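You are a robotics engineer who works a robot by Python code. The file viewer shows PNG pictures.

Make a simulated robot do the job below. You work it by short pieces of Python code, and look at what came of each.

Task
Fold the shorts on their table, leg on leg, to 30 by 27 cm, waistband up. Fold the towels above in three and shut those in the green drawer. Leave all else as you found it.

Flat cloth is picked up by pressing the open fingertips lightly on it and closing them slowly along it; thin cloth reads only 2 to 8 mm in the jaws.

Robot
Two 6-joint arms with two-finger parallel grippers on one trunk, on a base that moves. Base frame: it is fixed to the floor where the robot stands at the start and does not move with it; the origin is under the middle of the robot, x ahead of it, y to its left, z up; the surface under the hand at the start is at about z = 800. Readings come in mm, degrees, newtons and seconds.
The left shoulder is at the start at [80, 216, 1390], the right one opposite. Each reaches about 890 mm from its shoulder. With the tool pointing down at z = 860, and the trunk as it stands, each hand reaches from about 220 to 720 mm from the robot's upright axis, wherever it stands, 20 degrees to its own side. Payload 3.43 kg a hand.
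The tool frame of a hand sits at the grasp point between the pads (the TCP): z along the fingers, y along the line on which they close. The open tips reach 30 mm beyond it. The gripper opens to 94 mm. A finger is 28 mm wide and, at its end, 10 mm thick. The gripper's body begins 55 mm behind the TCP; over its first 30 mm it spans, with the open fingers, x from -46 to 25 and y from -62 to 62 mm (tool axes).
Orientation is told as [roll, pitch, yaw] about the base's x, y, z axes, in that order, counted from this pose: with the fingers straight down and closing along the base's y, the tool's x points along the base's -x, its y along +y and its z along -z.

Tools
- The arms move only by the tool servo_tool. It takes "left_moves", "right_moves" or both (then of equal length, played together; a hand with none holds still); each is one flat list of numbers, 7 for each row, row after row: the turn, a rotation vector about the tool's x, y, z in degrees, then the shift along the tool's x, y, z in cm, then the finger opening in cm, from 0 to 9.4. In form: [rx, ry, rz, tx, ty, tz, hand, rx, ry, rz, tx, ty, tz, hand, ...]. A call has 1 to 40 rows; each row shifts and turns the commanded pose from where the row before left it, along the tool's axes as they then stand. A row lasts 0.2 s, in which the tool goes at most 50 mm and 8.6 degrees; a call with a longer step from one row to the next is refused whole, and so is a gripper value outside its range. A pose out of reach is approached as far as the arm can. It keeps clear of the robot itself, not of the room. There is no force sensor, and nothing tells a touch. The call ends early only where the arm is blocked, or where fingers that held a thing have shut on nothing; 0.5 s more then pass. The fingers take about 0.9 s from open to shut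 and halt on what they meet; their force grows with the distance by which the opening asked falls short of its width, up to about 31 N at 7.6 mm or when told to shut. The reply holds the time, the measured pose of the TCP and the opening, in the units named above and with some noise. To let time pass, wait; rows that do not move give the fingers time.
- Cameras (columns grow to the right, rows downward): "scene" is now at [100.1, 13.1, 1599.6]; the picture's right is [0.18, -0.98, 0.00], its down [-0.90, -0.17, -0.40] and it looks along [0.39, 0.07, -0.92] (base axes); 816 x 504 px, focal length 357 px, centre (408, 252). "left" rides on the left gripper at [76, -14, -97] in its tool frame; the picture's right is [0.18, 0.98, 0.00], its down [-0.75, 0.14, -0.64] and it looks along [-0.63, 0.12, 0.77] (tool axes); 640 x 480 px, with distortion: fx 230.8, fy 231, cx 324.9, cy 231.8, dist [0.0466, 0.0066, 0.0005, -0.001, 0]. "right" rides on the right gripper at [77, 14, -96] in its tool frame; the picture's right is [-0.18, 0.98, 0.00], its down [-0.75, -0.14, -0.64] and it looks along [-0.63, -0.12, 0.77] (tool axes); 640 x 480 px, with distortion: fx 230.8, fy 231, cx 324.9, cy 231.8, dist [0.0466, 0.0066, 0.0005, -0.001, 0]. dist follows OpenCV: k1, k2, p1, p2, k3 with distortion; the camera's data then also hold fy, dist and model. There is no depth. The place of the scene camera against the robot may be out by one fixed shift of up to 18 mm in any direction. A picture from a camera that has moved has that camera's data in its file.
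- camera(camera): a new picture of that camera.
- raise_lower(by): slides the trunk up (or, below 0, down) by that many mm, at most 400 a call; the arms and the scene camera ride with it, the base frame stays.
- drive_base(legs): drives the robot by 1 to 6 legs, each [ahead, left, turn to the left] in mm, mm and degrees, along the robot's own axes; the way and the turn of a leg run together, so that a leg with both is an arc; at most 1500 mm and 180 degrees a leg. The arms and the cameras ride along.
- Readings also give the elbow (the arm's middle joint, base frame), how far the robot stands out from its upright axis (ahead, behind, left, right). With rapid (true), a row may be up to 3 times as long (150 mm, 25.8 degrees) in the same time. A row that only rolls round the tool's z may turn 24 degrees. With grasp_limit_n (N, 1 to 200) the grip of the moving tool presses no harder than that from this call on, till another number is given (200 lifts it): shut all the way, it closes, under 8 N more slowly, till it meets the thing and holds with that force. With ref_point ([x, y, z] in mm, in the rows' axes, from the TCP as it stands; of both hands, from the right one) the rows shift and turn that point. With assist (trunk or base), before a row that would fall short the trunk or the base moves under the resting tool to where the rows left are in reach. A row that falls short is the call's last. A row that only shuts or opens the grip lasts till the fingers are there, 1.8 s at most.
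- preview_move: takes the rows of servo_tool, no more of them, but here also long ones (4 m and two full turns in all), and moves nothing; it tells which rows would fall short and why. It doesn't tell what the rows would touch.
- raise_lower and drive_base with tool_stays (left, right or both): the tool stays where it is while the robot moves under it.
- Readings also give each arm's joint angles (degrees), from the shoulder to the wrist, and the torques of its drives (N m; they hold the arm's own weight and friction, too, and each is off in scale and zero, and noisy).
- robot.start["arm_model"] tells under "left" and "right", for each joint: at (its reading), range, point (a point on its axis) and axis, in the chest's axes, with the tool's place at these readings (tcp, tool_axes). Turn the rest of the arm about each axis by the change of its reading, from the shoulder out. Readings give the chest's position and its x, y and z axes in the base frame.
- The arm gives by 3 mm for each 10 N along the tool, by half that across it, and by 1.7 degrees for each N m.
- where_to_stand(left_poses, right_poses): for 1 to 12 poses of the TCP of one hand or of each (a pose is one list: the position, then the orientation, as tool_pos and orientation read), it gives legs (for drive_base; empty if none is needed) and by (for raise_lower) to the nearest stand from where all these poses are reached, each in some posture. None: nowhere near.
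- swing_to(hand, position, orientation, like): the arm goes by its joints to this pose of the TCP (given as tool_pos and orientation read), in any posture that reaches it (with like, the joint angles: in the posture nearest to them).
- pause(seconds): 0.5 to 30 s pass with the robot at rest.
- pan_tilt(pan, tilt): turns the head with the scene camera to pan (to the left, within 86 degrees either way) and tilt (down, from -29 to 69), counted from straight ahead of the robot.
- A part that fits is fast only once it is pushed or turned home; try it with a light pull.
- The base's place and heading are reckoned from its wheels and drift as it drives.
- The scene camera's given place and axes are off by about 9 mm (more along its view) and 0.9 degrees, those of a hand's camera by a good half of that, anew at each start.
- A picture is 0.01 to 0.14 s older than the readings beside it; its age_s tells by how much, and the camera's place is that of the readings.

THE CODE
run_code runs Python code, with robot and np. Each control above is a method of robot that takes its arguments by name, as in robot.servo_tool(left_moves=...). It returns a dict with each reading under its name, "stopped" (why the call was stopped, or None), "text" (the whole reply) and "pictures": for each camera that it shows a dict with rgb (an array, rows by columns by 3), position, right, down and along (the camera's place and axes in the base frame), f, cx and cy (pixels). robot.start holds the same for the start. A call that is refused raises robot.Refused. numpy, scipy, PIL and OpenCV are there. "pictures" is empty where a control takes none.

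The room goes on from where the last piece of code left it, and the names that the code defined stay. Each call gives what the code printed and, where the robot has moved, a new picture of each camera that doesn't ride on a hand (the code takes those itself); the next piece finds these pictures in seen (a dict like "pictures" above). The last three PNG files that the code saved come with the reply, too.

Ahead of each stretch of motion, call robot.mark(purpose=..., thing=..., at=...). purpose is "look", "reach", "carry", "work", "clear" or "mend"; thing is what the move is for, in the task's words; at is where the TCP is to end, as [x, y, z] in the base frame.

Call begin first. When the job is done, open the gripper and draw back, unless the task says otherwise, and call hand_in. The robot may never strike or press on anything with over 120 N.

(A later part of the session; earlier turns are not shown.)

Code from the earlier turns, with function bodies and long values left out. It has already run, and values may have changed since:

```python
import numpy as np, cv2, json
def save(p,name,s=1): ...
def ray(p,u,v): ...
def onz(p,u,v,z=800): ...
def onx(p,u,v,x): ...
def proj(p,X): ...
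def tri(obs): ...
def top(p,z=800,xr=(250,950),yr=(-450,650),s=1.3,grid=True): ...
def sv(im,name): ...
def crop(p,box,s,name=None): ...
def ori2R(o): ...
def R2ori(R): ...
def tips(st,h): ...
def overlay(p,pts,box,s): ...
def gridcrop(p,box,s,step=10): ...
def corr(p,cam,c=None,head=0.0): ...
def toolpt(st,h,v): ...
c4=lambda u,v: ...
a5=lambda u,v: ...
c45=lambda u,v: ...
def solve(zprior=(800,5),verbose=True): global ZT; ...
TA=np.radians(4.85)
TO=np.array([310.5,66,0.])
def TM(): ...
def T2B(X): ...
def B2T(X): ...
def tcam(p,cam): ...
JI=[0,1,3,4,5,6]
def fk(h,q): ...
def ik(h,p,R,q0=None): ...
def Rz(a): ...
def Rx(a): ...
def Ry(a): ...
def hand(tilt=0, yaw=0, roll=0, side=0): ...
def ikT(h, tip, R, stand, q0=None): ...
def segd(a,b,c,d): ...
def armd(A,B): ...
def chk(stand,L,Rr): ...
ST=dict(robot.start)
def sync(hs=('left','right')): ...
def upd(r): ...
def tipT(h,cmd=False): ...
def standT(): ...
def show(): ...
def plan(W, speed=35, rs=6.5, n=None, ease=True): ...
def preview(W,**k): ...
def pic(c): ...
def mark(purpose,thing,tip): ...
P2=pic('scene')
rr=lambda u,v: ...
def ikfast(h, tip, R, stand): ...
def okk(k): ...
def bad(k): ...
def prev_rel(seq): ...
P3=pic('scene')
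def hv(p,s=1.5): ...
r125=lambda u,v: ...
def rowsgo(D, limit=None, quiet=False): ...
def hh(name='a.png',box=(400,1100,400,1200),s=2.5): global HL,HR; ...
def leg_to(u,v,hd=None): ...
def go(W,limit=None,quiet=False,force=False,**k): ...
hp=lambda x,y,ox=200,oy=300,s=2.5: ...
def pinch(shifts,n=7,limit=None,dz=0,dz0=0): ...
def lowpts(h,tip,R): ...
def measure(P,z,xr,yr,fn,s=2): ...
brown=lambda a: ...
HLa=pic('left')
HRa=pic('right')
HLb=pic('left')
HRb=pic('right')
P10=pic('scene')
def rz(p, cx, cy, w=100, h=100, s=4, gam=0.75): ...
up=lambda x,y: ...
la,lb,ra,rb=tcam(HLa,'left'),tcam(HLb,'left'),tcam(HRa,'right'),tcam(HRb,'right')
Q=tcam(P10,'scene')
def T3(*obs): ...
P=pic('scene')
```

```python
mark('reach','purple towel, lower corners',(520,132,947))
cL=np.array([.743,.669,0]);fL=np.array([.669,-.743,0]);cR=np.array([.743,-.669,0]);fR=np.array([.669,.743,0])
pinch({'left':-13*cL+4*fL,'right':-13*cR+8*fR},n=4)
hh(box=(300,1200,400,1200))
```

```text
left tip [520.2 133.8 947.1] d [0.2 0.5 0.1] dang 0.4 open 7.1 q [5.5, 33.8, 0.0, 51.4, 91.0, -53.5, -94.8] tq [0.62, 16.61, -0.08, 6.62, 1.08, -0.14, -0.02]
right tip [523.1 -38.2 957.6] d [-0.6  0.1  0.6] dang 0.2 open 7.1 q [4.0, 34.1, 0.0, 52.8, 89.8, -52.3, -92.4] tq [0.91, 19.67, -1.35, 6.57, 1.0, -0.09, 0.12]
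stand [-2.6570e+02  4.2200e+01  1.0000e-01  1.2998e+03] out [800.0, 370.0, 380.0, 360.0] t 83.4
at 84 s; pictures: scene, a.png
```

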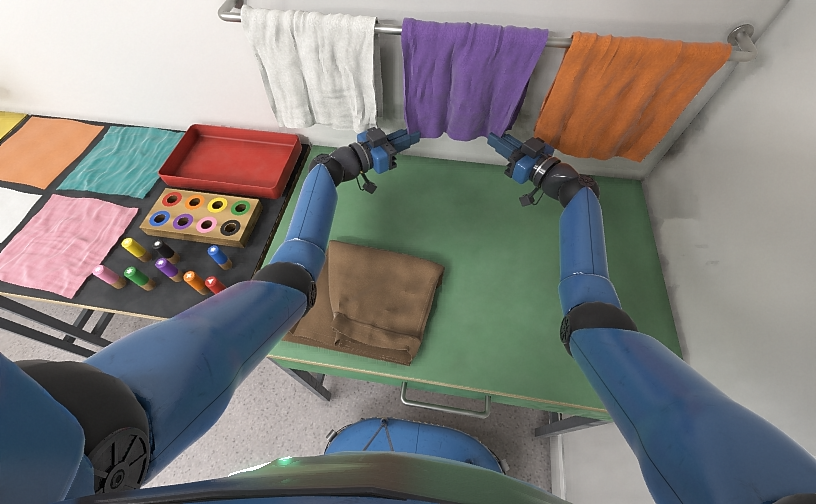

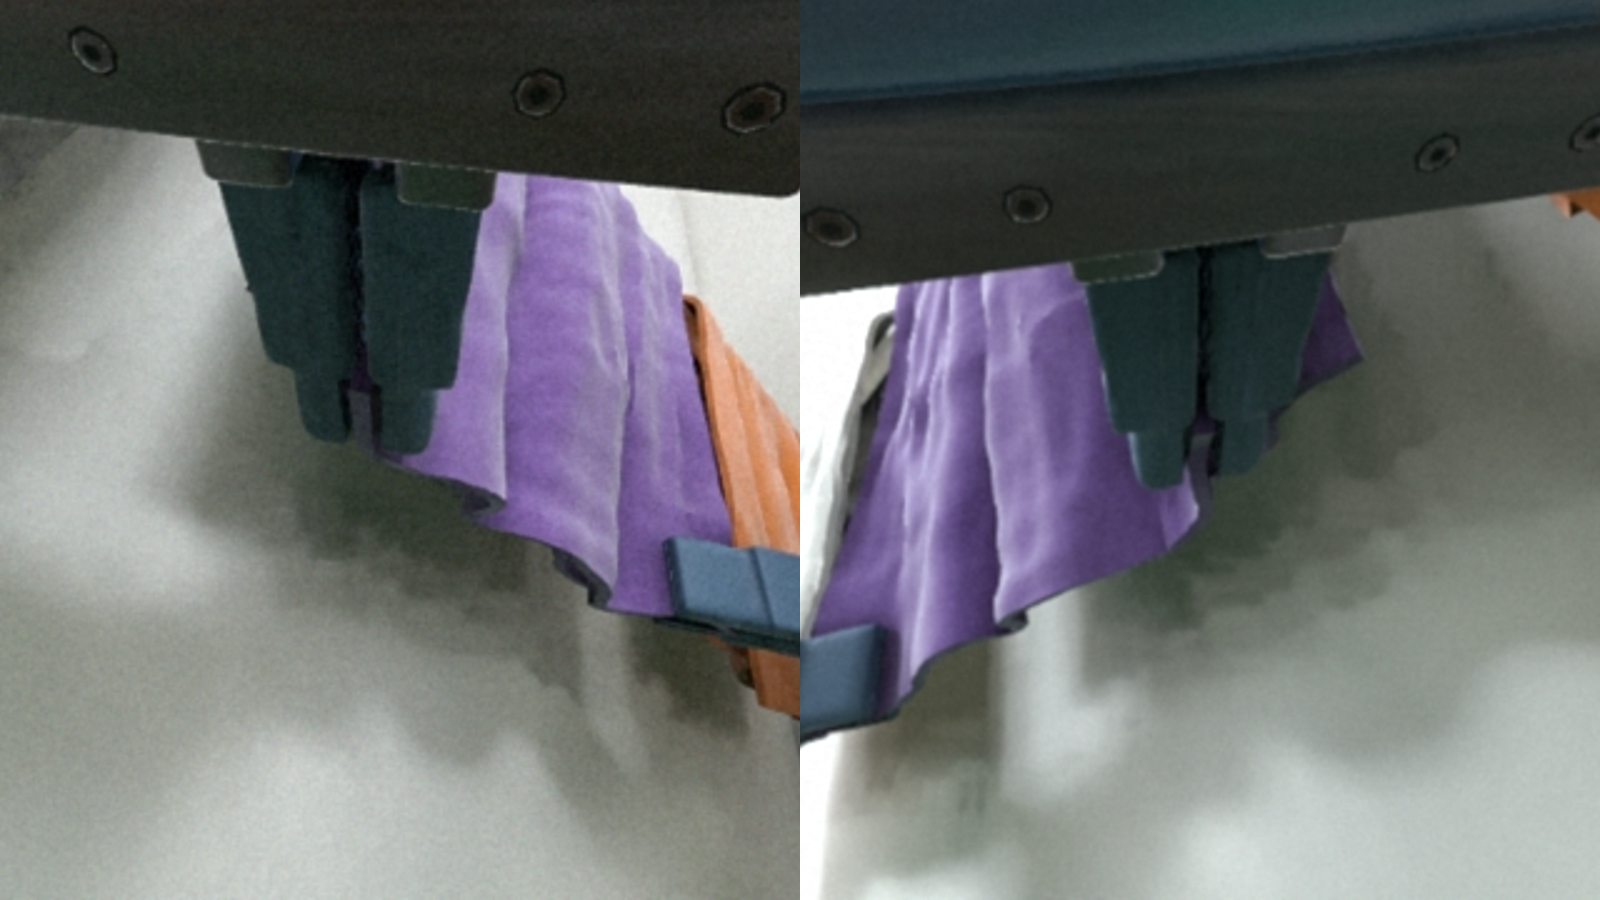

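```python
def side_hand(h,p,yaw,rho):
    s=1 if h=='left' else -1
    return hand(90-p,-s*yaw)@Rz(-s*rho)
def pair(u,vc,half,z,p,yaw,rho,o=None,dz=0,du=0):
    return {'left':((u+du,vc+half,z+dz),side_hand('left',p,yaw,rho),o),'right':((u-du,vc-half,z-dz),side_hand('right',p,yaw,rho),o)}
def Wof(L): return {h:[d[h] for d in L] for h in('left','right')}
def chkseq(seq):
    q={h:[ST[h+'_joint angles'][i] for i in JI] for h in('left','right')}
    for st,d in seq:
        out=[];Ps=[]
        for h in d:
            q[h],e,P=ikT(h,d[h][0],d[h][1],st,q[h]);Ps.append(P);out.append(f"{h[0]} {q[h].round().astype(int).tolist()} e{e:.0f} el{P[2].round().astype(int).tolist()} wr{P[4].round().astype(int).tolist()}")
        print(' | '.join(out))
s0=standT();s1=(-320,-90,0,1300)
seq=[(s0,pair(430,47,100,985,2,48,25)),(s0,pair(325,47,105,1130,2,50,80)),(s0,pair(320,47,105,1350,-5,50,135)),(s0,pair(345,47,105,1590,-20,50,170)),
 (s0,pair(345,47,105,1380,0,40,180)),(s1,pair(330,-110,112,1300,5,40,180)),(s1,pair(200,-110,112,1130,20,45,180)),(s1,pair(55,-110,112,975,35,55,180)),(s1,pair(120,-110,112,920,42,65,210)),(s1,pair(190,-110,112,830,48,72,240))]
chkseq(seq)
```

```text
l [8, 18, 84, 80, -57, -50] e0 el[-43, 278, 966] wr[273, 322, 993] | r [7, 17, 84, 80, -56, -49] e0 el[-43, -190, 965] wr[273, -227, 993]
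l [12, 11, 121, 69, -71, 36] e0 el[-81, 280, 952] wr[174, 332, 1138] | r [10, 11, 121, 67, -70, 37] e0 el[-81, -192, 951] wr[174, -238, 1138]
l [12, 37, 129, 64, -78, 122] e0 el[55, 308, 1032] wr[169, 331, 1330] | r [10, 37, 129, 62, -78, 122] e0 el[56, -217, 1031] wr[169, -237, 1329]
l [9, 67, 111, 60, -69, 169] e0 el[158, 314, 1193] wr[203, 321, 1510] | r [8, 67, 112, 58, -69, 169] e0 el[159, -221, 1193] wr[203, -227, 1510]
l [8, 44, 128, 49, -84, 171] e12 el[89, 296, 1065] wr[171, 307, 1373] | r [6, 44, 128, 48, -83, 171] e13 el[90, -204, 1064] wr[172, -213, 1373]
l [4, 37, 123, 44, -81, 166] e0 el[8, 143, 1034] wr[151, 152, 1321] | r [10, 38, 122, 50, -82, 164] e0 el[7, -348, 1036] wr[151, -372, 1320]
l [7, 10, 141, 47, -91, 158] e0 el[-141, 137, 950] wr[44, 158, 1210] | r [14, 11, 140, 54, -94, 155] e0 el[-138, -332, 951] wr[44, -378, 1210]
l [11, -19, 146, 49, -95, 133] e4 el[-323, 110, 946] wr[-52, 162, 1106] | r [22, -18, 146, 55, -102, 128] e0 el[-309, -278, 943] wr[-55, -380, 1110]
l [7, -6, 128, 46, -100, 156] e0 el[-239, 126, 936] wr[46, 160, 1077] | r [15, -4, 127, 49, -104, 151] e0 el[-231, -308, 936] wr[46, -380, 1077]
l [4, 5, 102, 41, -94, 171] e4 el[-172, 131, 943] wr[142, 154, 1003] | r [10, 6, 102, 42, -98, 168] e0 el[-168, -318, 943] wr[141, -372, 1005]
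at 84 s; pictures: none, as the robot has not moved
```

```python
mark('carry','purple towel',(325,152,1150))
go(Wof([pair(470,47,92,962,2,48,10,dz=-4),pair(385,47,102,1020,2,48,42,dz=-2),pair(322,47,106,1150,2,50,85)]),speed=35,rs=8)
HL=pic('left');HR=pic('right');sv(np.hstack([hv(HL,1.25),hv(HR,1.25)]),'a.png')
```

```text
left tip [ 321.5  153.4 1150.3] d [-0.5  0.4  0.3] dang 0.2 open 7.1 q [12.4, 12.3, 0.0, 124.1, 68.0, -72.9, 45.3] tq [0.07, 8.71, 0.0, 5.15, 0.91, 0.99, 0.02]
right tip [ 321.3  -58.8 1151.1] d [-0.7  0.2  1.1] dang 0.2 open 6.5 q [10.4, 12.4, 0.0, 124.5, 66.2, -72.1, 46.3] tq [0.68, 11.82, -1.48, 5.02, 0.88, 1.15, 0.15]
stand [-2.6570e+02  4.2200e+01  1.0000e-01  1.2998e+03] out [590.0, 370.0, 380.0, 360.0] t 87.2
at 87 s; pictures: scene, a.png
```

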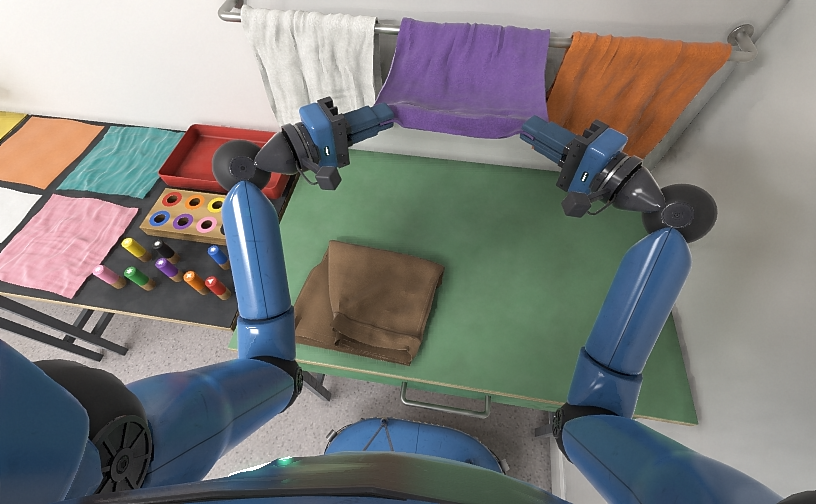

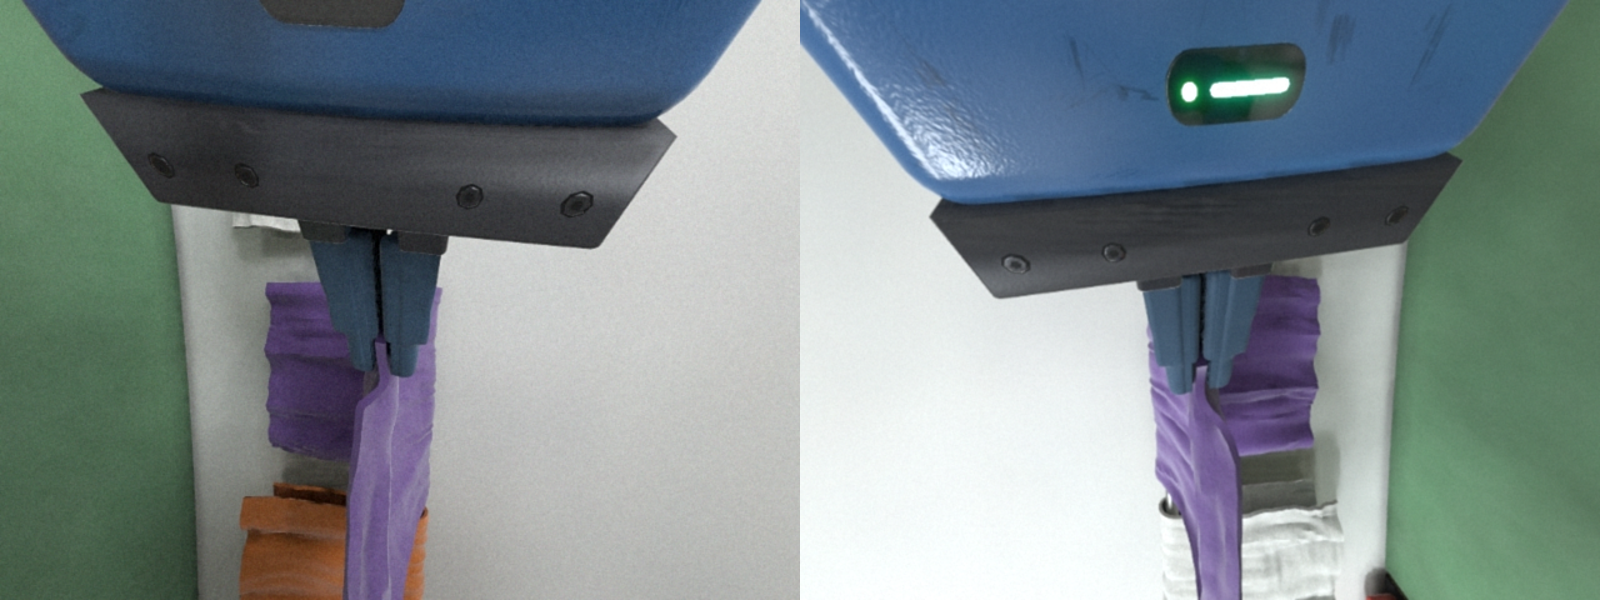

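```python
mark('carry','purple towel',(345,158,1610))
go(Wof([pair(330,47,110,1350,-5,48,135),pair(345,47,111,1540,-15,46,158),pair(345,47,111,1612,-18,45,165)]),speed=38,rs=8)
upd(robot.pause(seconds=1.0))
HL=pic('left');HR=pic('right');sv(np.hstack([hv(HL,1.25),hv(HR,1.25)]),'a.png')
```

```text
left tip [ 345.4  157.6 1611.9] d [ 0.4 -0.4 -0.1] dang 0.3 open 6.8 q [9.2, 71.6, 0.0, 112.1, 53.4, -74.2, 168.2] tq [1.55, 15.89, 0.05, 0.71, -0.24, 1.32, -0.03]
right tip [ 344.9  -63.  1613. ] d [-0.1  1.   1. ] dang 0.2 open 6.5 q [7.3, 71.7, 0.0, 112.1, 51.7, -74.3, 168.1] tq [2.35, 19.48, -1.37, 0.52, -0.13, 1.56, 0.2]
stand [-2.6580e+02  4.2200e+01  1.0000e-01  1.2998e+03] out [620.0, 370.0, 380.0, 360.0] t 90.8
at 92 s; pictures: scene, a.png
```

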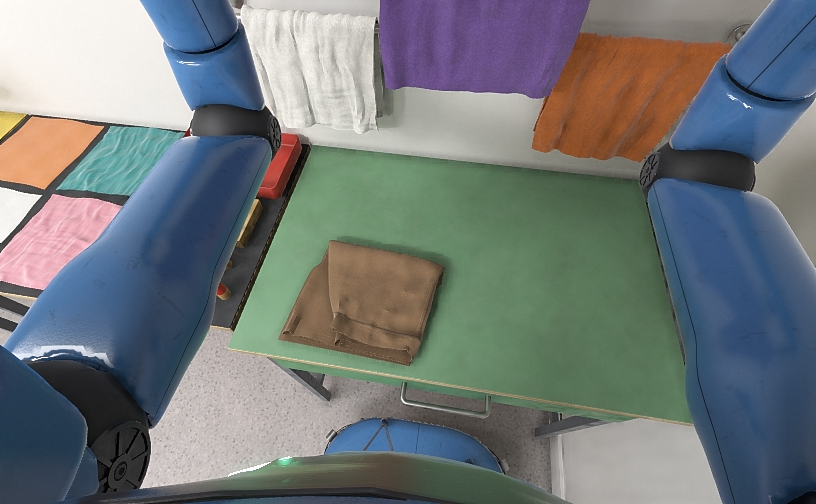

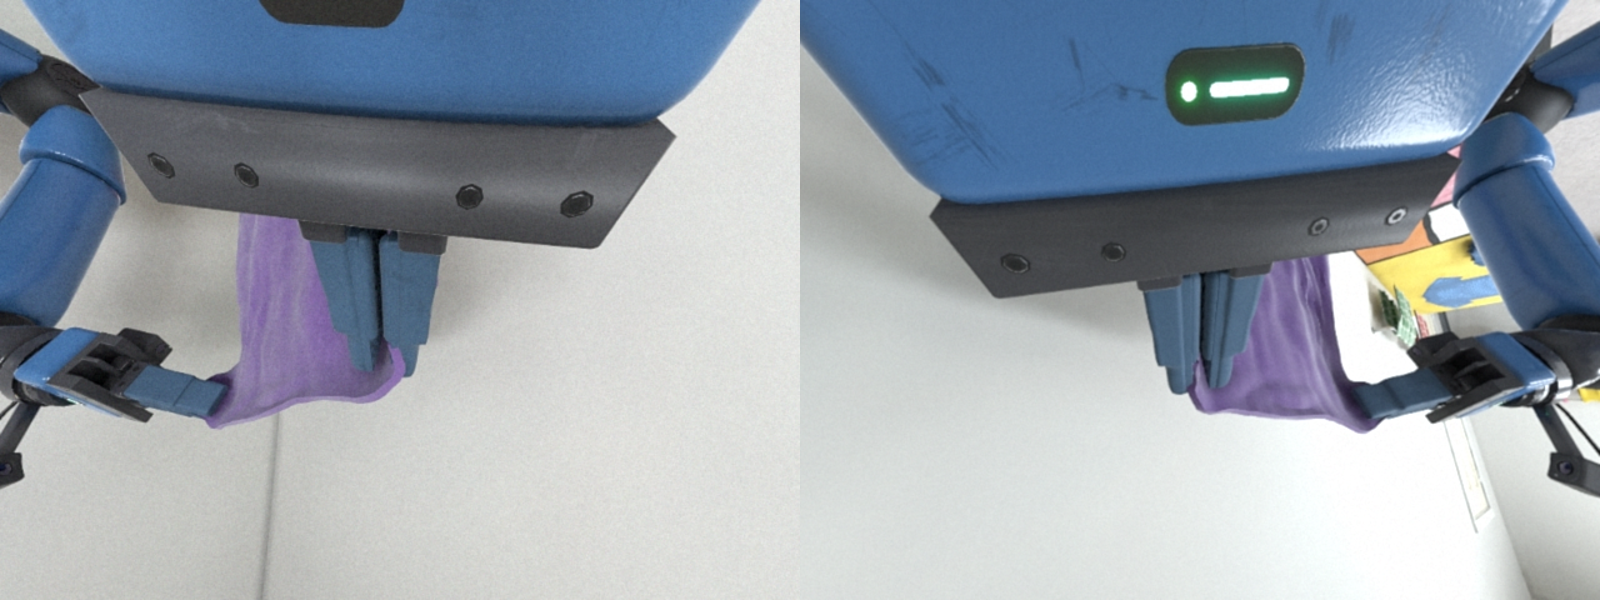

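```python
mark('carry','purple towel',(345,0,1370))
go(Wof([pair(395,30,112,1370,0,40,170)]),speed=40)
upd(robot.drive_base(legs=[leg_to(-325,-95,0)]));sync();show()
P=pic('scene');Q=tcam(P,'scene');save(P,'a.png',1.8)
HL=pic('left');HR=pic('right');sv(np.hstack([hv(HL,1.25),hv(HR,1.25)]),'b.png')
```

```text
left tip [ 394.9  141.8 1369.4] d [-0.1 -0.2 -0.6] dang 0.2 open 6.8 q [5.3, 45.0, 0.0, 120.8, 46.0, -79.9, 159.8] tq [1.83, 15.07, -0.13, 2.75, -0.15, 1.18, 0.0]
right tip [ 394.5  -81.5 1369.8] d [-0.5  0.5 -0.2] dang 0.3 open 6.5 q [8.4, 45.5, 0.0, 119.9, 49.7, -80.5, 158.7] tq [1.82, 19.01, -1.28, 2.89, -0.12, 1.39, 0.21]
stand [-2.6570e+02  4.2200e+01  1.0000e-01  1.2998e+03] out [670.0, 370.0, 380.0, 360.0] t 94.8
left tip [ 3.3510e+02 -6.0000e-01  1.3702e+03] d [0. 0. 0.] dang 0.0 open 6.8 q [5.3, 45.1, 0.0, 120.8, 46.0, -79.9, 159.9] tq [1.94, 14.57, -0.22, 2.65, -0.15, 1.22, 0.02]
right tip [ 333.9 -223.7 1370.6] d [0. 0. 0.] dang 0.0 open 6.5 q [8.4, 45.6, 0.0, 119.9, 49.7, -80.5, 158.8] tq [2.15, 18.51, -1.3, 2.61, -0.02, 1.46, 0.17]
stand [-3.2150e+02 -9.5100e+01 -3.0000e-01  1.2998e+03] out [660.0, 350.0, 360.0, 360.0] t 97.0
at 98 s; pictures: scene, a.png, b.png
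```

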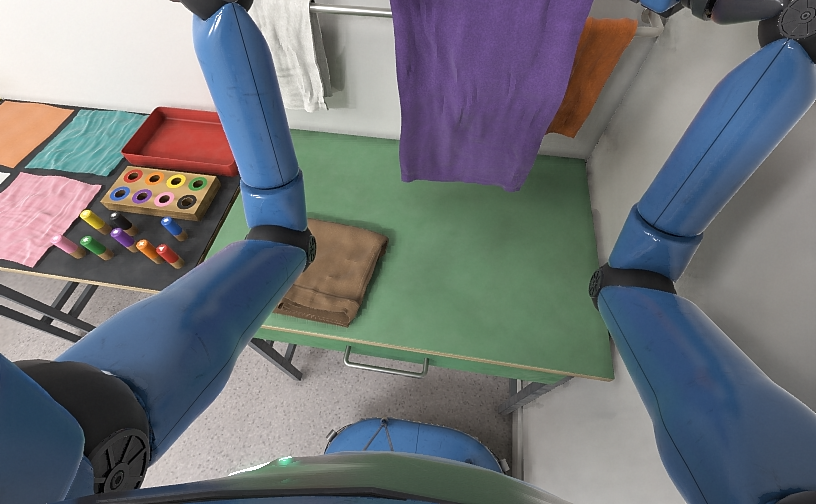

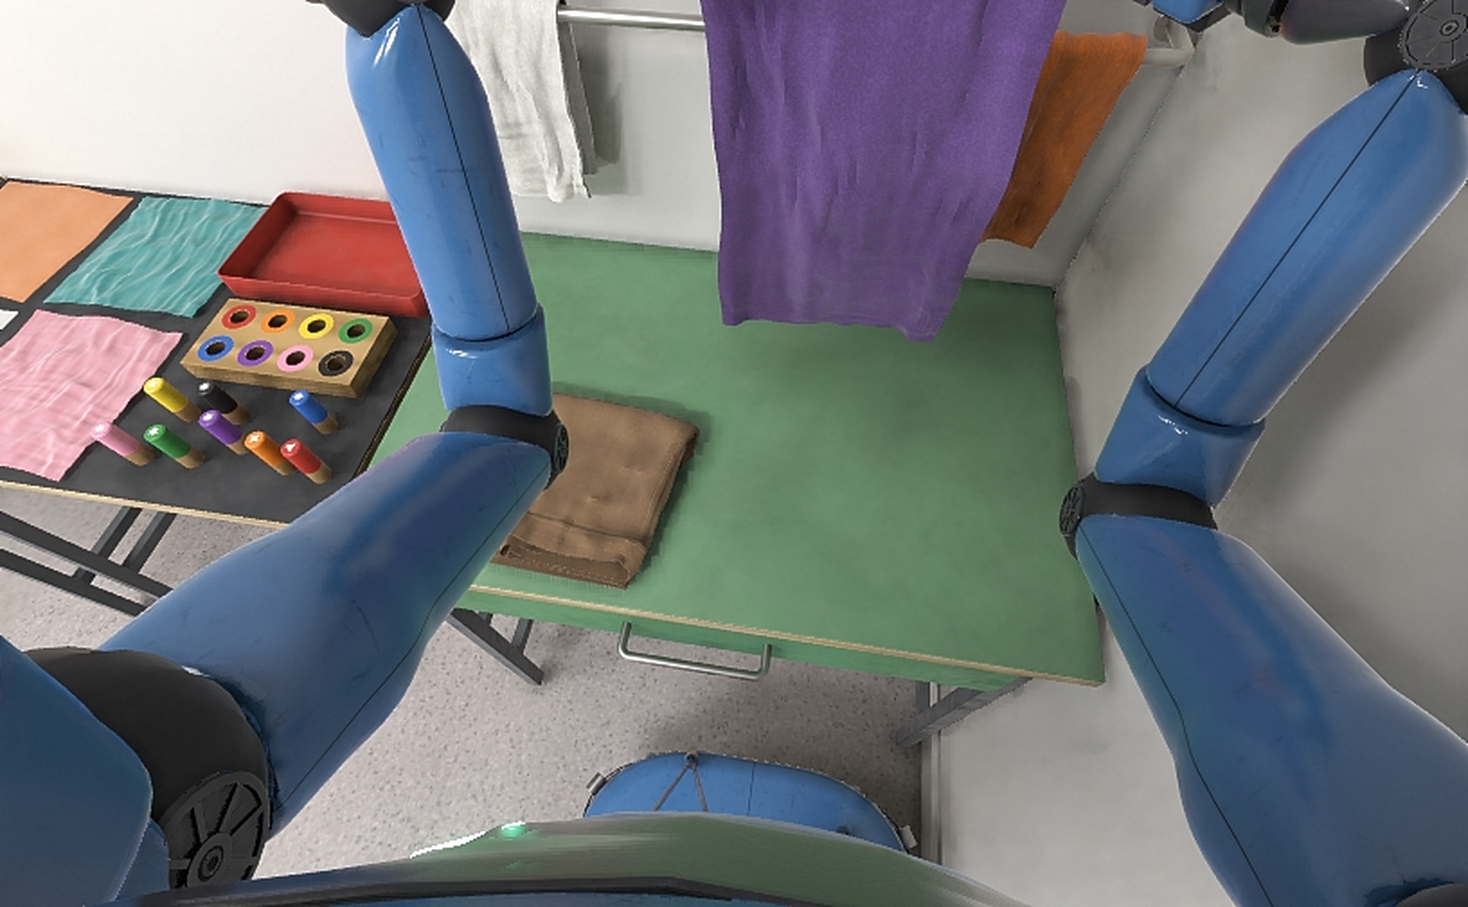

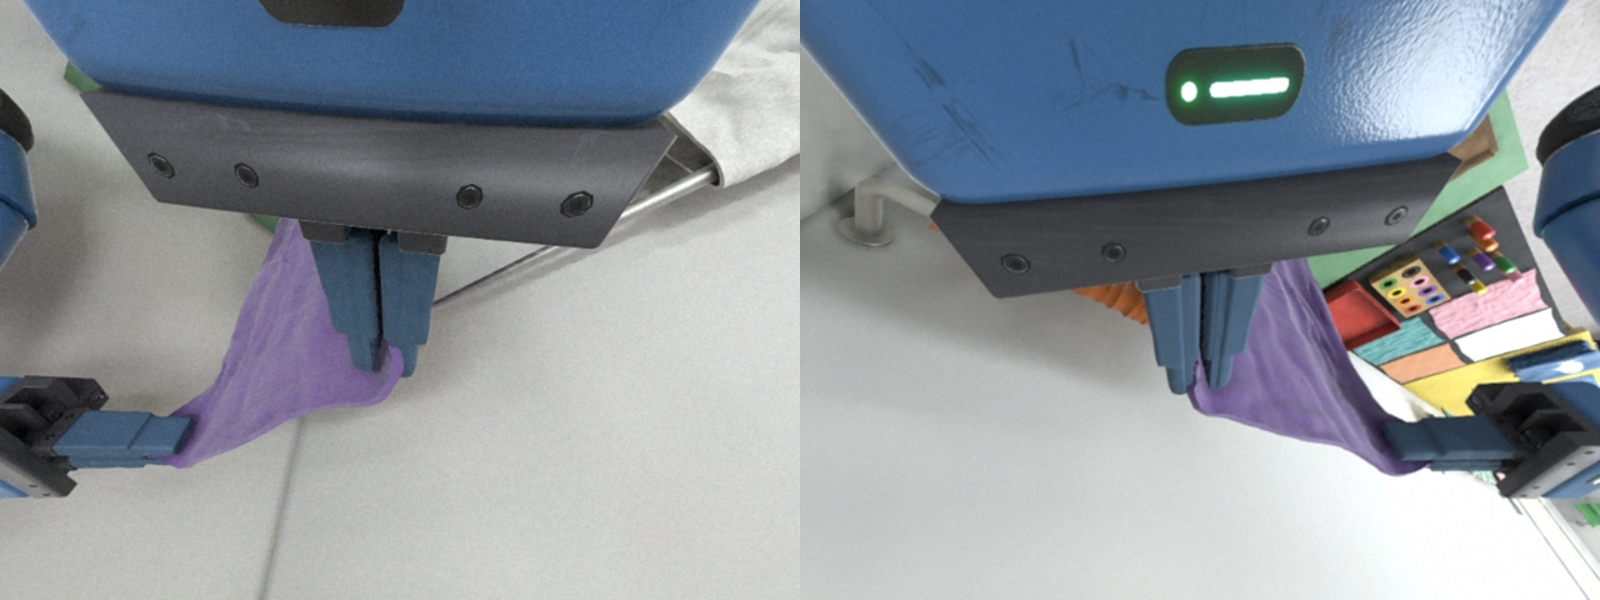

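```python
def reloc(P,apply=True):
    global TO,TA
    s=2;xr=(-40,640);yr=(-500,500)
    im=top(tcam(P,'scene'),z=800,xr=xr,yr=yr,s=s,grid=False).astype(float)
    g=im[...,1]-(im[...,0]+im[...,2])/2;gr=im[...,1]-im[...,0]
    U=lambda i:xr[1]-i/s;V=lambda j:yr[1]-j/s;I=lambda u:int((xr[1]-u)*s);J=lambda v:int((yr[1]-v)*s)
    F=[]
    for v in range(-430,440,10):
        c=gr[I(25):I(-20),J(v)-3:J(v)+3].mean(1);b=(im[...,1]-im[...,2])[I(25):I(-20),J(v)]
        if c[:12].min()<12 or b[:12].min()<10: continue
        k=np.argmax(c<c[:12].mean()/2)
        if k>12 and im[I(25)+k+4,J(v),0]>im[I(25)+k+4,J(v),2]+8: F.append((v,U(I(25)+k)))
    F=np.array(F);m=np.abs(F[:,1]-np.median(F[:,1]))<9;a,b=np.polyfit(F[m,0],F[m,1],1)
    S=[]
    for u in range(30,590,10):
        c=g[I(u)-3:I(u)+3,J(-425):J(-480)].mean(0)
        if c[:12].min()>8:
            k=np.argmax(c<c[:12].mean()/2)
            if k>12: S.append(V(J(-425)+k)+450+a*u)
        c=g[I(u)-3:I(u)+3,J(480):J(425)].mean(0)[::-1]
        if c[:12].min()>8:
            k=np.argmax(c<c[:12].mean()/2)
            if k>12: S.append(V(J(425)-k)-450+a*u)
    dv=np.median(S) if len(S)>5 else 0
    print('front n',m.sum(),'du',round(b-2,1),'dang',round(-np.degrees(a),2),'side n',len(S),'dv',round(dv,1),np.percentile(S,[15,85]).round(1) if len(S) else '')
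    if apply: TO=T2B([b-2,dv,0]);TA=TA-a
reloc(P3,False);reloc(P2,False);reloc(P10,False);reloc(P,False)
for u in (325,335,345): print([onx(Q,x/1.8,y/1.8,u).round() for x,y in[(723,324),(750,319),(830,324),(900,330),(935,339)]])
```

```text
front n 42 du 0.5 dang -0.22 side n 96 dv 1.8 [-3.   3.8]
front n 57 du 0.2 dang -0.17 side n 92 dv 3.0 [-2.5  4.3]
front n 50 du -0.9 dang -0.6 side n 45 dv -5.3 [-5.8 -4.9]
front n 64 du -0.8 dang -0.62 side n 69 dv -5.6 [-6.1  0.9]
[array([325.,   9., 932.]), array([325., -24., 945.]), array([ 325., -119.,  951.]), array([ 325., -200.,  954.]), array([ 325., -243.,  945.])]
[array([335.,  10., 921.]), array([335., -23., 935.]), array([ 335., -120.,  941.]), array([ 335., -202.,  943.]), array([ 335., -246.,  934.])]
[array([345.,  12., 909.]), array([345., -22., 924.]), array([ 345., -120.,  930.]), array([ 345., -204.,  932.]), array([ 345., -249.,  923.])]
at 98 s; pictures: none, as the robot has not moved
```

```python
reloc(P);print(standT())
mark('work','lay the purple towel flat',(45,-5,975))
VC=-115
L1=[pair(352,VC,112,1290,5,40,172),pair(325,VC,112,1238,8,40,174),pair(200,VC,112,1125,18,43,178),pair(50,VC,112,975,33,52,180)]
go(Wof(L1),speed=30)
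P=pic('scene');sv(top(tcam(P,'scene'),z=805,xr=(-60,480),yr=(-460,120),s=1.8),'t0.png')
HL=pic('left');HR=pic('right');sv(np.hstack([hv(HL,1.25),hv(HR,1.25)]),'b.png')
```

```text
front n 64 du -0.8 dang -0.62 side n 69 dv -5.6 [-6.1  0.9]
(np.float64(-319.66665409406863), np.float64(-92.95593338867612), np.float64(0.2696417577619492), 1299.8)
Traceback (most recent call last):
  File "code58", line 6, in <module>
    go(Wof(L1),speed=30)
    ~~^^^^^^^^^^^^^^^^^^
  File "code30", line 7, in go
    if 'every row is in reach' not in tx and not force: raise RuntimeError(f'{N} rows: '+tx[:700])
                                                        ^^^^^^^^^^^^^^^^^^^^^^^^^^^^^^^^^^^^^^^^^^
RuntimeError: 19 rows: left hand would fall short: row 15, 16 (row 15: joint 3 at its end (1 is at the shoulder); short by 10.0 mm and 1.0 degrees; the last pose is in reach with the trunk moved by 50.0 mm; with assist the robot looks for a place from which the rows are in reach)
at 99 s; pictures: scene
```

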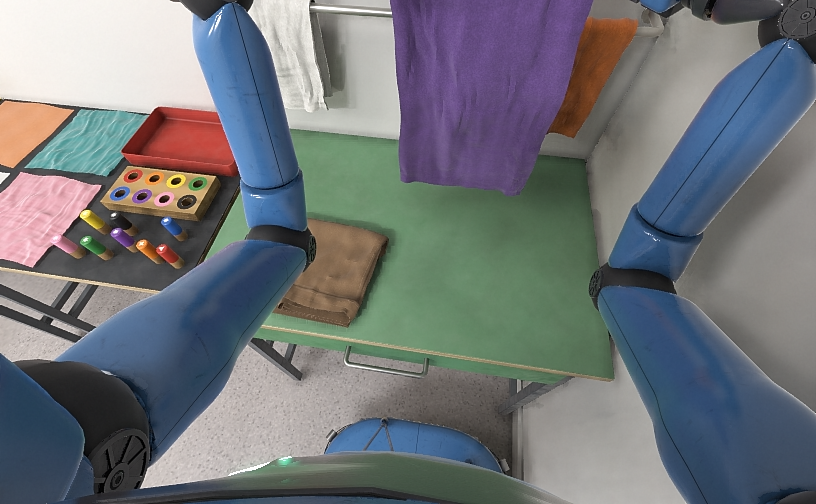

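```python
s1=standT()
L1=[pair(352,VC,112,1290,2,40,172),pair(325,VC,112,1238,2,40,174),pair(200,VC,112,1125,2,41,178),pair(50,VC,112,975,10,42,180)]
chkseq([(s1,d) for d in L1+[pair(120,VC,112,1045,5,42,180),pair(20,VC,112,945,14,42,180),pair(90,VC,112,905,32,52,205),pair(150,VC,112,830,46,68,230)]])
go(Wof(L1),speed=30)
P=pic('scene');sv(top(tcam(P,'scene'),z=805,xr=(-60,480),yr=(-460,120),s=1.8),'t0.png')
HL=pic('left');HR=pic('right');sv(np.hstack([hv(HL,1.25),hv(HR,1.25)]),'b.png')
```

```text
l [3, 36, 118, 46, -74, 154] e0 el[1, 138, 1028] wr[172, 148, 1298] | r [10, 36, 118, 52, -75, 152] e0 el[2, -349, 1029] wr[172, -378, 1298]
l [3, 26, 123, 47, -70, 152] e0 el[-48, 135, 991] wr[145, 148, 1246] | r [11, 27, 122, 54, -73, 150] e0 el[-46, -343, 993] wr[145, -378, 1246]
l [6, -4, 138, 55, -63, 142] e0 el[-227, 124, 936] wr[23, 151, 1133] | r [16, -3, 137, 64, -68, 138] e0 el[-220, -314, 936] wr[23, -381, 1133]
l [13, -38, 139, 71, -59, 109] e0 el[-432, 77, 993] wr[-122, 152, 1016] | r [32, -35, 138, 76, -77, 105] e0 el[-391, -212, 983] wr[-122, -382, 1016]
l [9, -23, 141, 65, -59, 126] e0 el[-349, 105, 953] wr[-54, 154, 1066] | r [22, -21, 139, 73, -70, 122] e0 el[-330, -271, 949] wr[-54, -384, 1065]
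l [16, -44, 139, 71, -61, 104] e0 el[-456, 61, 1013] wr[-149, 150, 1002] | r [39, -40, 137, 75, -83, 99] e0 el[-399, -180, 999] wr[-149, -380, 1002]
l [8, -22, 133, 49, -79, 149] e0 el[-339, 108, 949] wr[-33, 154, 1030] | r [20, -20, 132, 54, -87, 143] e0 el[-323, -277, 947] wr[-33, -384, 1030]
l [4, -3, 111, 41, -91, 165] e0 el[-224, 124, 936] wr[89, 148, 999] | r [12, -2, 110, 43, -96, 160] e0 el[-218, -313, 936] wr[89, -378, 999]
Traceback (most recent call last):
  File "code59", line 5, in <module>
    go(Wof(L1),speed=30)
    ~~^^^^^^^^^^^^^^^^^^
  File "code30", line 7, in go
    if 'every row is in reach' not in tx and not force: raise RuntimeError(f'{N} rows: '+tx[:700])
                                                        ^^^^^^^^^^^^^^^^^^^^^^^^^^^^^^^^^^^^^^^^^^
RuntimeError: 19 rows: left hand would fall short: row 19 (row 19: the arm would meet the robot's body; short by 9.0 mm and 0.0 degrees; the last pose is in reach with the trunk moved by 150.0 mm; with assist the robot looks for a place from which the rows are in reach)
right hand would fall short: row 16, 17, 18, 19 (row 16: the arm would meet the robot's body; short by 22.0 mm and 1.0 degrees; the last pose is in reach with the trunk moved by -550.0 mm; with assist the robot looks for a place from which the rows are in reach)
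at 102 s; pictures: scene
```

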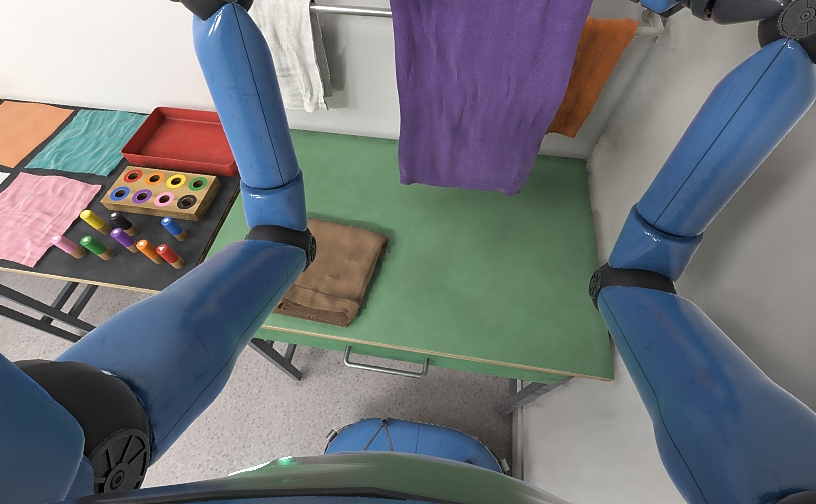

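```python
def strip(d): return {h:(d[h][0],d[h][1]) for h in d}
def laypath(uf,p=22,yaw=45):
    # uf: near fold line
    return [pair(uf+327,VC,112,1290,2,40,172),pair(uf+300,VC,112,1238,3,40,174),pair(uf+175,VC,112,1125,10,41,178),pair(uf+90,VC,112,1040,16,43,180),pair(uf-5,VC,112,945,p,yaw,180),pair(uf+65,VC,112,905,34,54,205),pair(uf+125,VC,112,830,46,68,230)]
for ub in (-320,-345,-370):
    for p in (18,26):
        print(ub,p,end=' ');prev_rel([((ub,-100,0,1300),strip(d)) for d in laypath(25,p)])
for ub in (-345,-370): chk((ub,-100,0,1300),((310,-5,803),hand(0,-90)),((310,-225,803),hand(0,90)))
```

```text
-320 18 left hand would fall short: row 5, 6 (row 5: the arm would meet the robot's body; short by 60.0 mm and 1.0 degrees; another posture of the arm reaches the last pose; with assist the robot looks for a place from which the rows are in reach)
right hand would fall short: row 5, 6 (row 5: the arm would meet the robot's body; short by 97.0 mm and 2.0 degrees; another posture of the arm reaches the last pose; with assist the robot looks for a place from which the rows are in reach)
-320 26 left hand would fall short: row 5 (row 5: the arm would meet the robot's body; short by 34.0 mm and 3.0 degrees; another posture of the arm reaches the last pose; with assist the robot looks for a place from which the rows are in reach)
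right hand would fall short: row 5, 6 (row 5: the arm would meet the robot's body; short by 86.0 mm and 6.0 degrees; another posture of the arm reaches the last pose; with assist the robot looks for a place from which the rows are in reach)
-345 18 left hand would fall short: row 5 (row 5: the arm would meet the robot's body; short by 28.0 mm and 1.0 degrees; another posture of the arm reaches the last pose; with assist the robot looks for a place from which the rows are in reach)
right hand would fall short: row 5, 6 (row 5: the arm would meet the robot's body; short by 68.0 mm and 2.0 degrees; another posture of the arm reaches the last pose; with assist the robot looks for a place from which the rows are in reach)
-345 26 right hand would fall short: row 5, 6 (row 5: the arm would meet the robot's body; short by 50.0 mm and 4.0 degrees; another posture of the arm reaches the last pose; with assist the robot looks for a place from which the rows are in reach)
-370 18 right hand would fall short: row 5, 6 (row 5: the arm would meet the robot's body; short by 36.0 mm and 1.0 degrees; another posture of the arm reaches the last pose; with assist the robot looks for a place from which the rows are in reach)
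-370 26 right hand would fall short: row 5 (row 5: the arm would meet the robot's body; short by 11.0 mm and 1.0 degrees; another posture of the arm reaches the last pose; with assist the robot looks for a place from which the rows are in reach)
   left q [-12.  42.  52.  -0. -94. -78.] err 0.0 elb [  -3.   60. 1054.] wr [ 310.   -5. 1038.]
   right q [ -9.  40.  55.   0. -95. -81.] err 0.0 elb [  -6. -275. 1048.] wr [ 310. -225. 1038.]
   arm gap 220
   left q [-11.  49.  39.  -0. -88. -79.] err 0.0 elb [1.000e+00 5.700e+01 1.089e+03] wr [ 310.   -5. 1038.]
   right q [ -9.  47.  42.   0. -89. -81.] err 0.0 elb [  -3. -272. 1080.] wr [ 310. -225. 1038.]
   arm gap 220
at 102 s; pictures: scene
```

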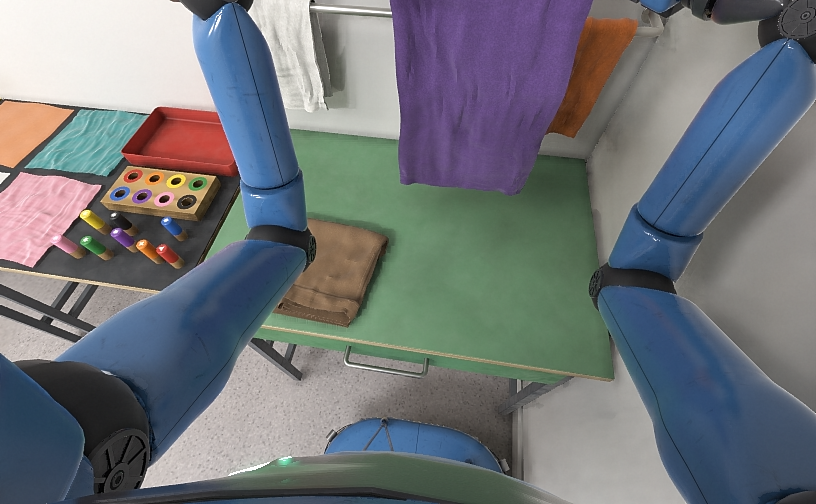

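```python
LP=laypath(25,30)
prev_rel([((-378,-103,0,1300),strip(d)) for d in LP])
upd(robot.drive_base(legs=[leg_to(-378,-103)],tool_stays='both'));sync();print(standT())
go(Wof(LP[:4]+[pair(45,VC,112,970,28,45,180)]),speed=30)
P=pic('scene');reloc(P,False);sv(top(tcam(P,'scene'),z=805,xr=(-60,480),yr=(-460,120),s=1.8),'t0.png')
HL=pic('left');HR=pic('right');sv(np.hstack([hv(HL,1.25),hv(HR,1.25)]),'b.png')
```

```text
every row is in reach
(np.float64(-376.09953011107706), np.float64(-106.22923382409742), np.float64(0.06964175776194903), 1299.8)
left tip [ 44.5  -4.  970. ] d [-0.5 -1.  -0. ] dang 0.1 open 6.8 q [9.3, -20.6, 0.0, 141.7, 47.2, -78.5, 134.7] tq [0.65, -0.41, 0.02, 6.36, 0.46, 0.75, 0.04]
right tip [  44.5 -226.7  970.2] d [-0.5  0.3  0.2] dang 0.3 open 6.5 q [15.2, -20.2, 0.0, 141.4, 50.6, -82.0, 131.6] tq [1.36, 3.27, -1.38, 6.3, 0.54, 0.83, 0.19]
stand [-3.7620e+02 -1.0620e+02  1.0000e-01  1.2998e+03] out [440.0, 400.0, 370.0, 360.0] t 108.6
front n 46 du -0.8 dang -0.12 side n 94 dv 3.6 [-1.2  5.1]
at 109 s; pictures: scene, t0.png, b.png
```

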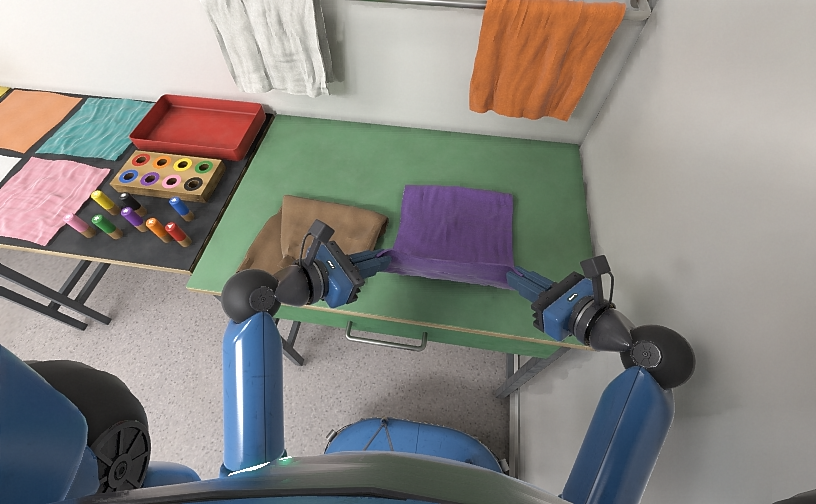

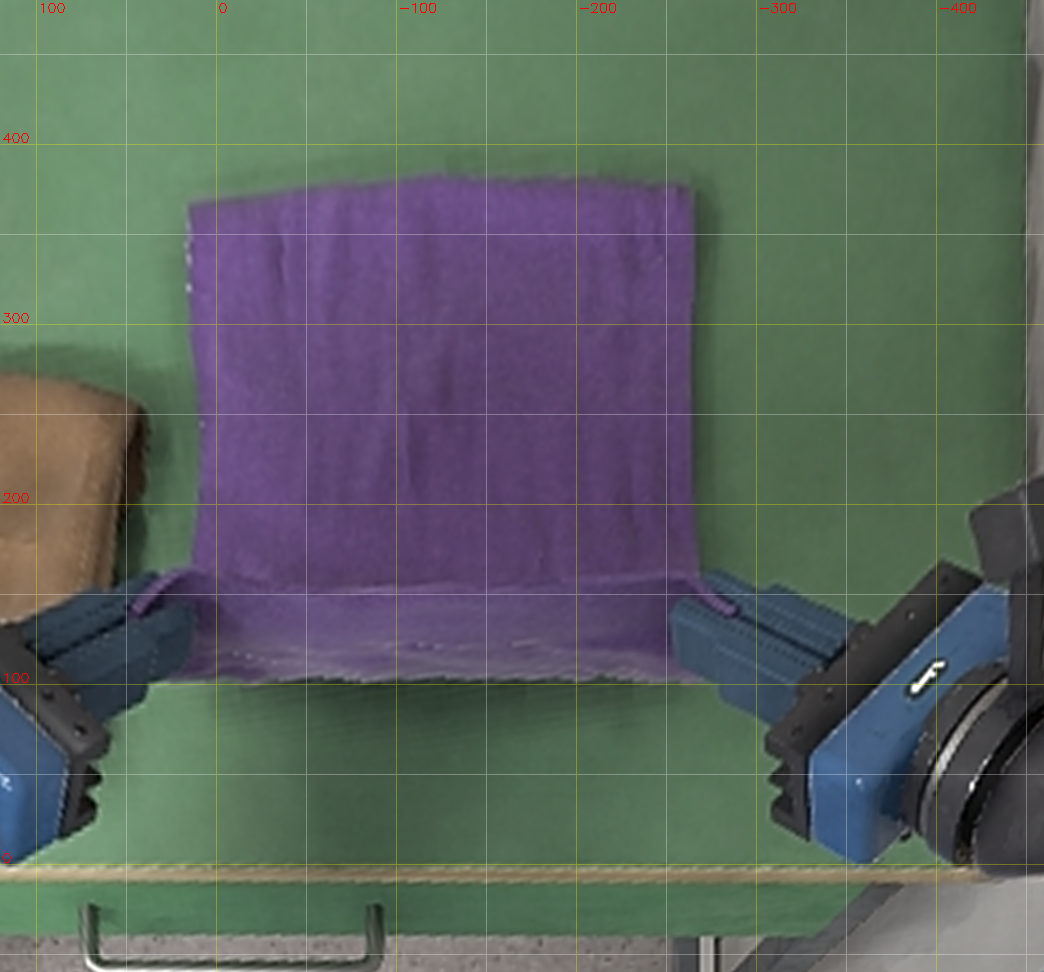

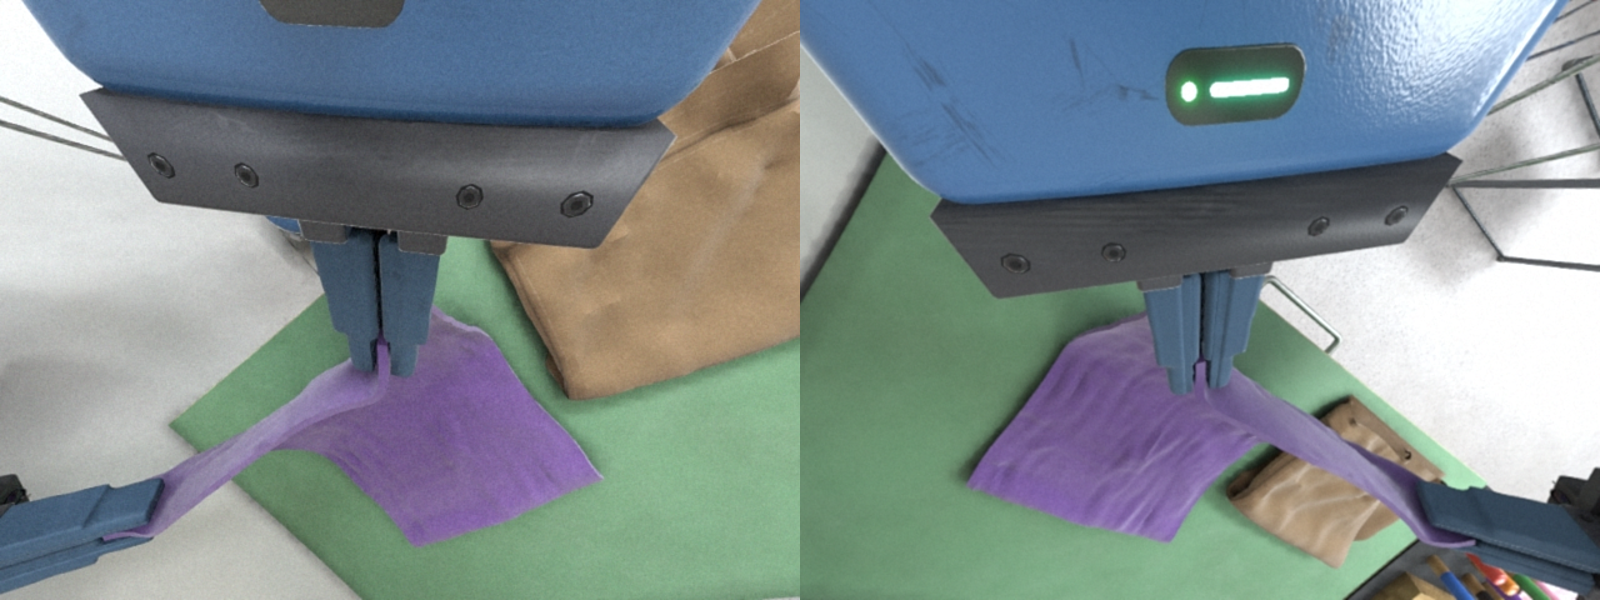

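```python
mark('work','fold the near third of the purple towel',(150,-8,840))
VC=-120
go(Wof([pair(18,VC,112,966,31,46,180),pair(25,VC,112,932,32,48,186),pair(90,VC,112,892,38,57,210),pair(148,VC,112,842,45,68,230)]),speed=22,rs=7)
P=pic('scene');sv(top(tcam(P,'scene'),z=808,xr=(-60,480),yr=(-460,120),s=1.8),'t0.png')
HL=pic('left');HR=pic('right');sv(np.hstack([hv(HL,1.25),hv(HR,1.25)]),'b.png')
```

```text
left tip [147.6  -9.1 842.1] d [-0.4 -1.1  0.1] dang 0.2 open 3.4 q [5.1, 5.5, 0.0, 102.9, 42.8, -91.7, 164.5] tq [1.43, 7.57, -0.08, 6.88, 0.3, 0.43, 0.08]
right tip [ 148.1 -231.   841.7] d [ 0.1  1.  -0.3] dang 0.3 open 6.5 q [9.8, 5.9, 0.0, 102.3, 44.0, -94.2, 161.3] tq [1.98, 11.02, -1.31, 6.27, 0.34, 0.57, 0.12]
stand [-3.7620e+02 -1.0620e+02  1.0000e-01  1.2998e+03] out [580.0, 400.0, 370.0, 360.0] t 111.9
at 112 s; pictures: scene, t0.png, b.png
```

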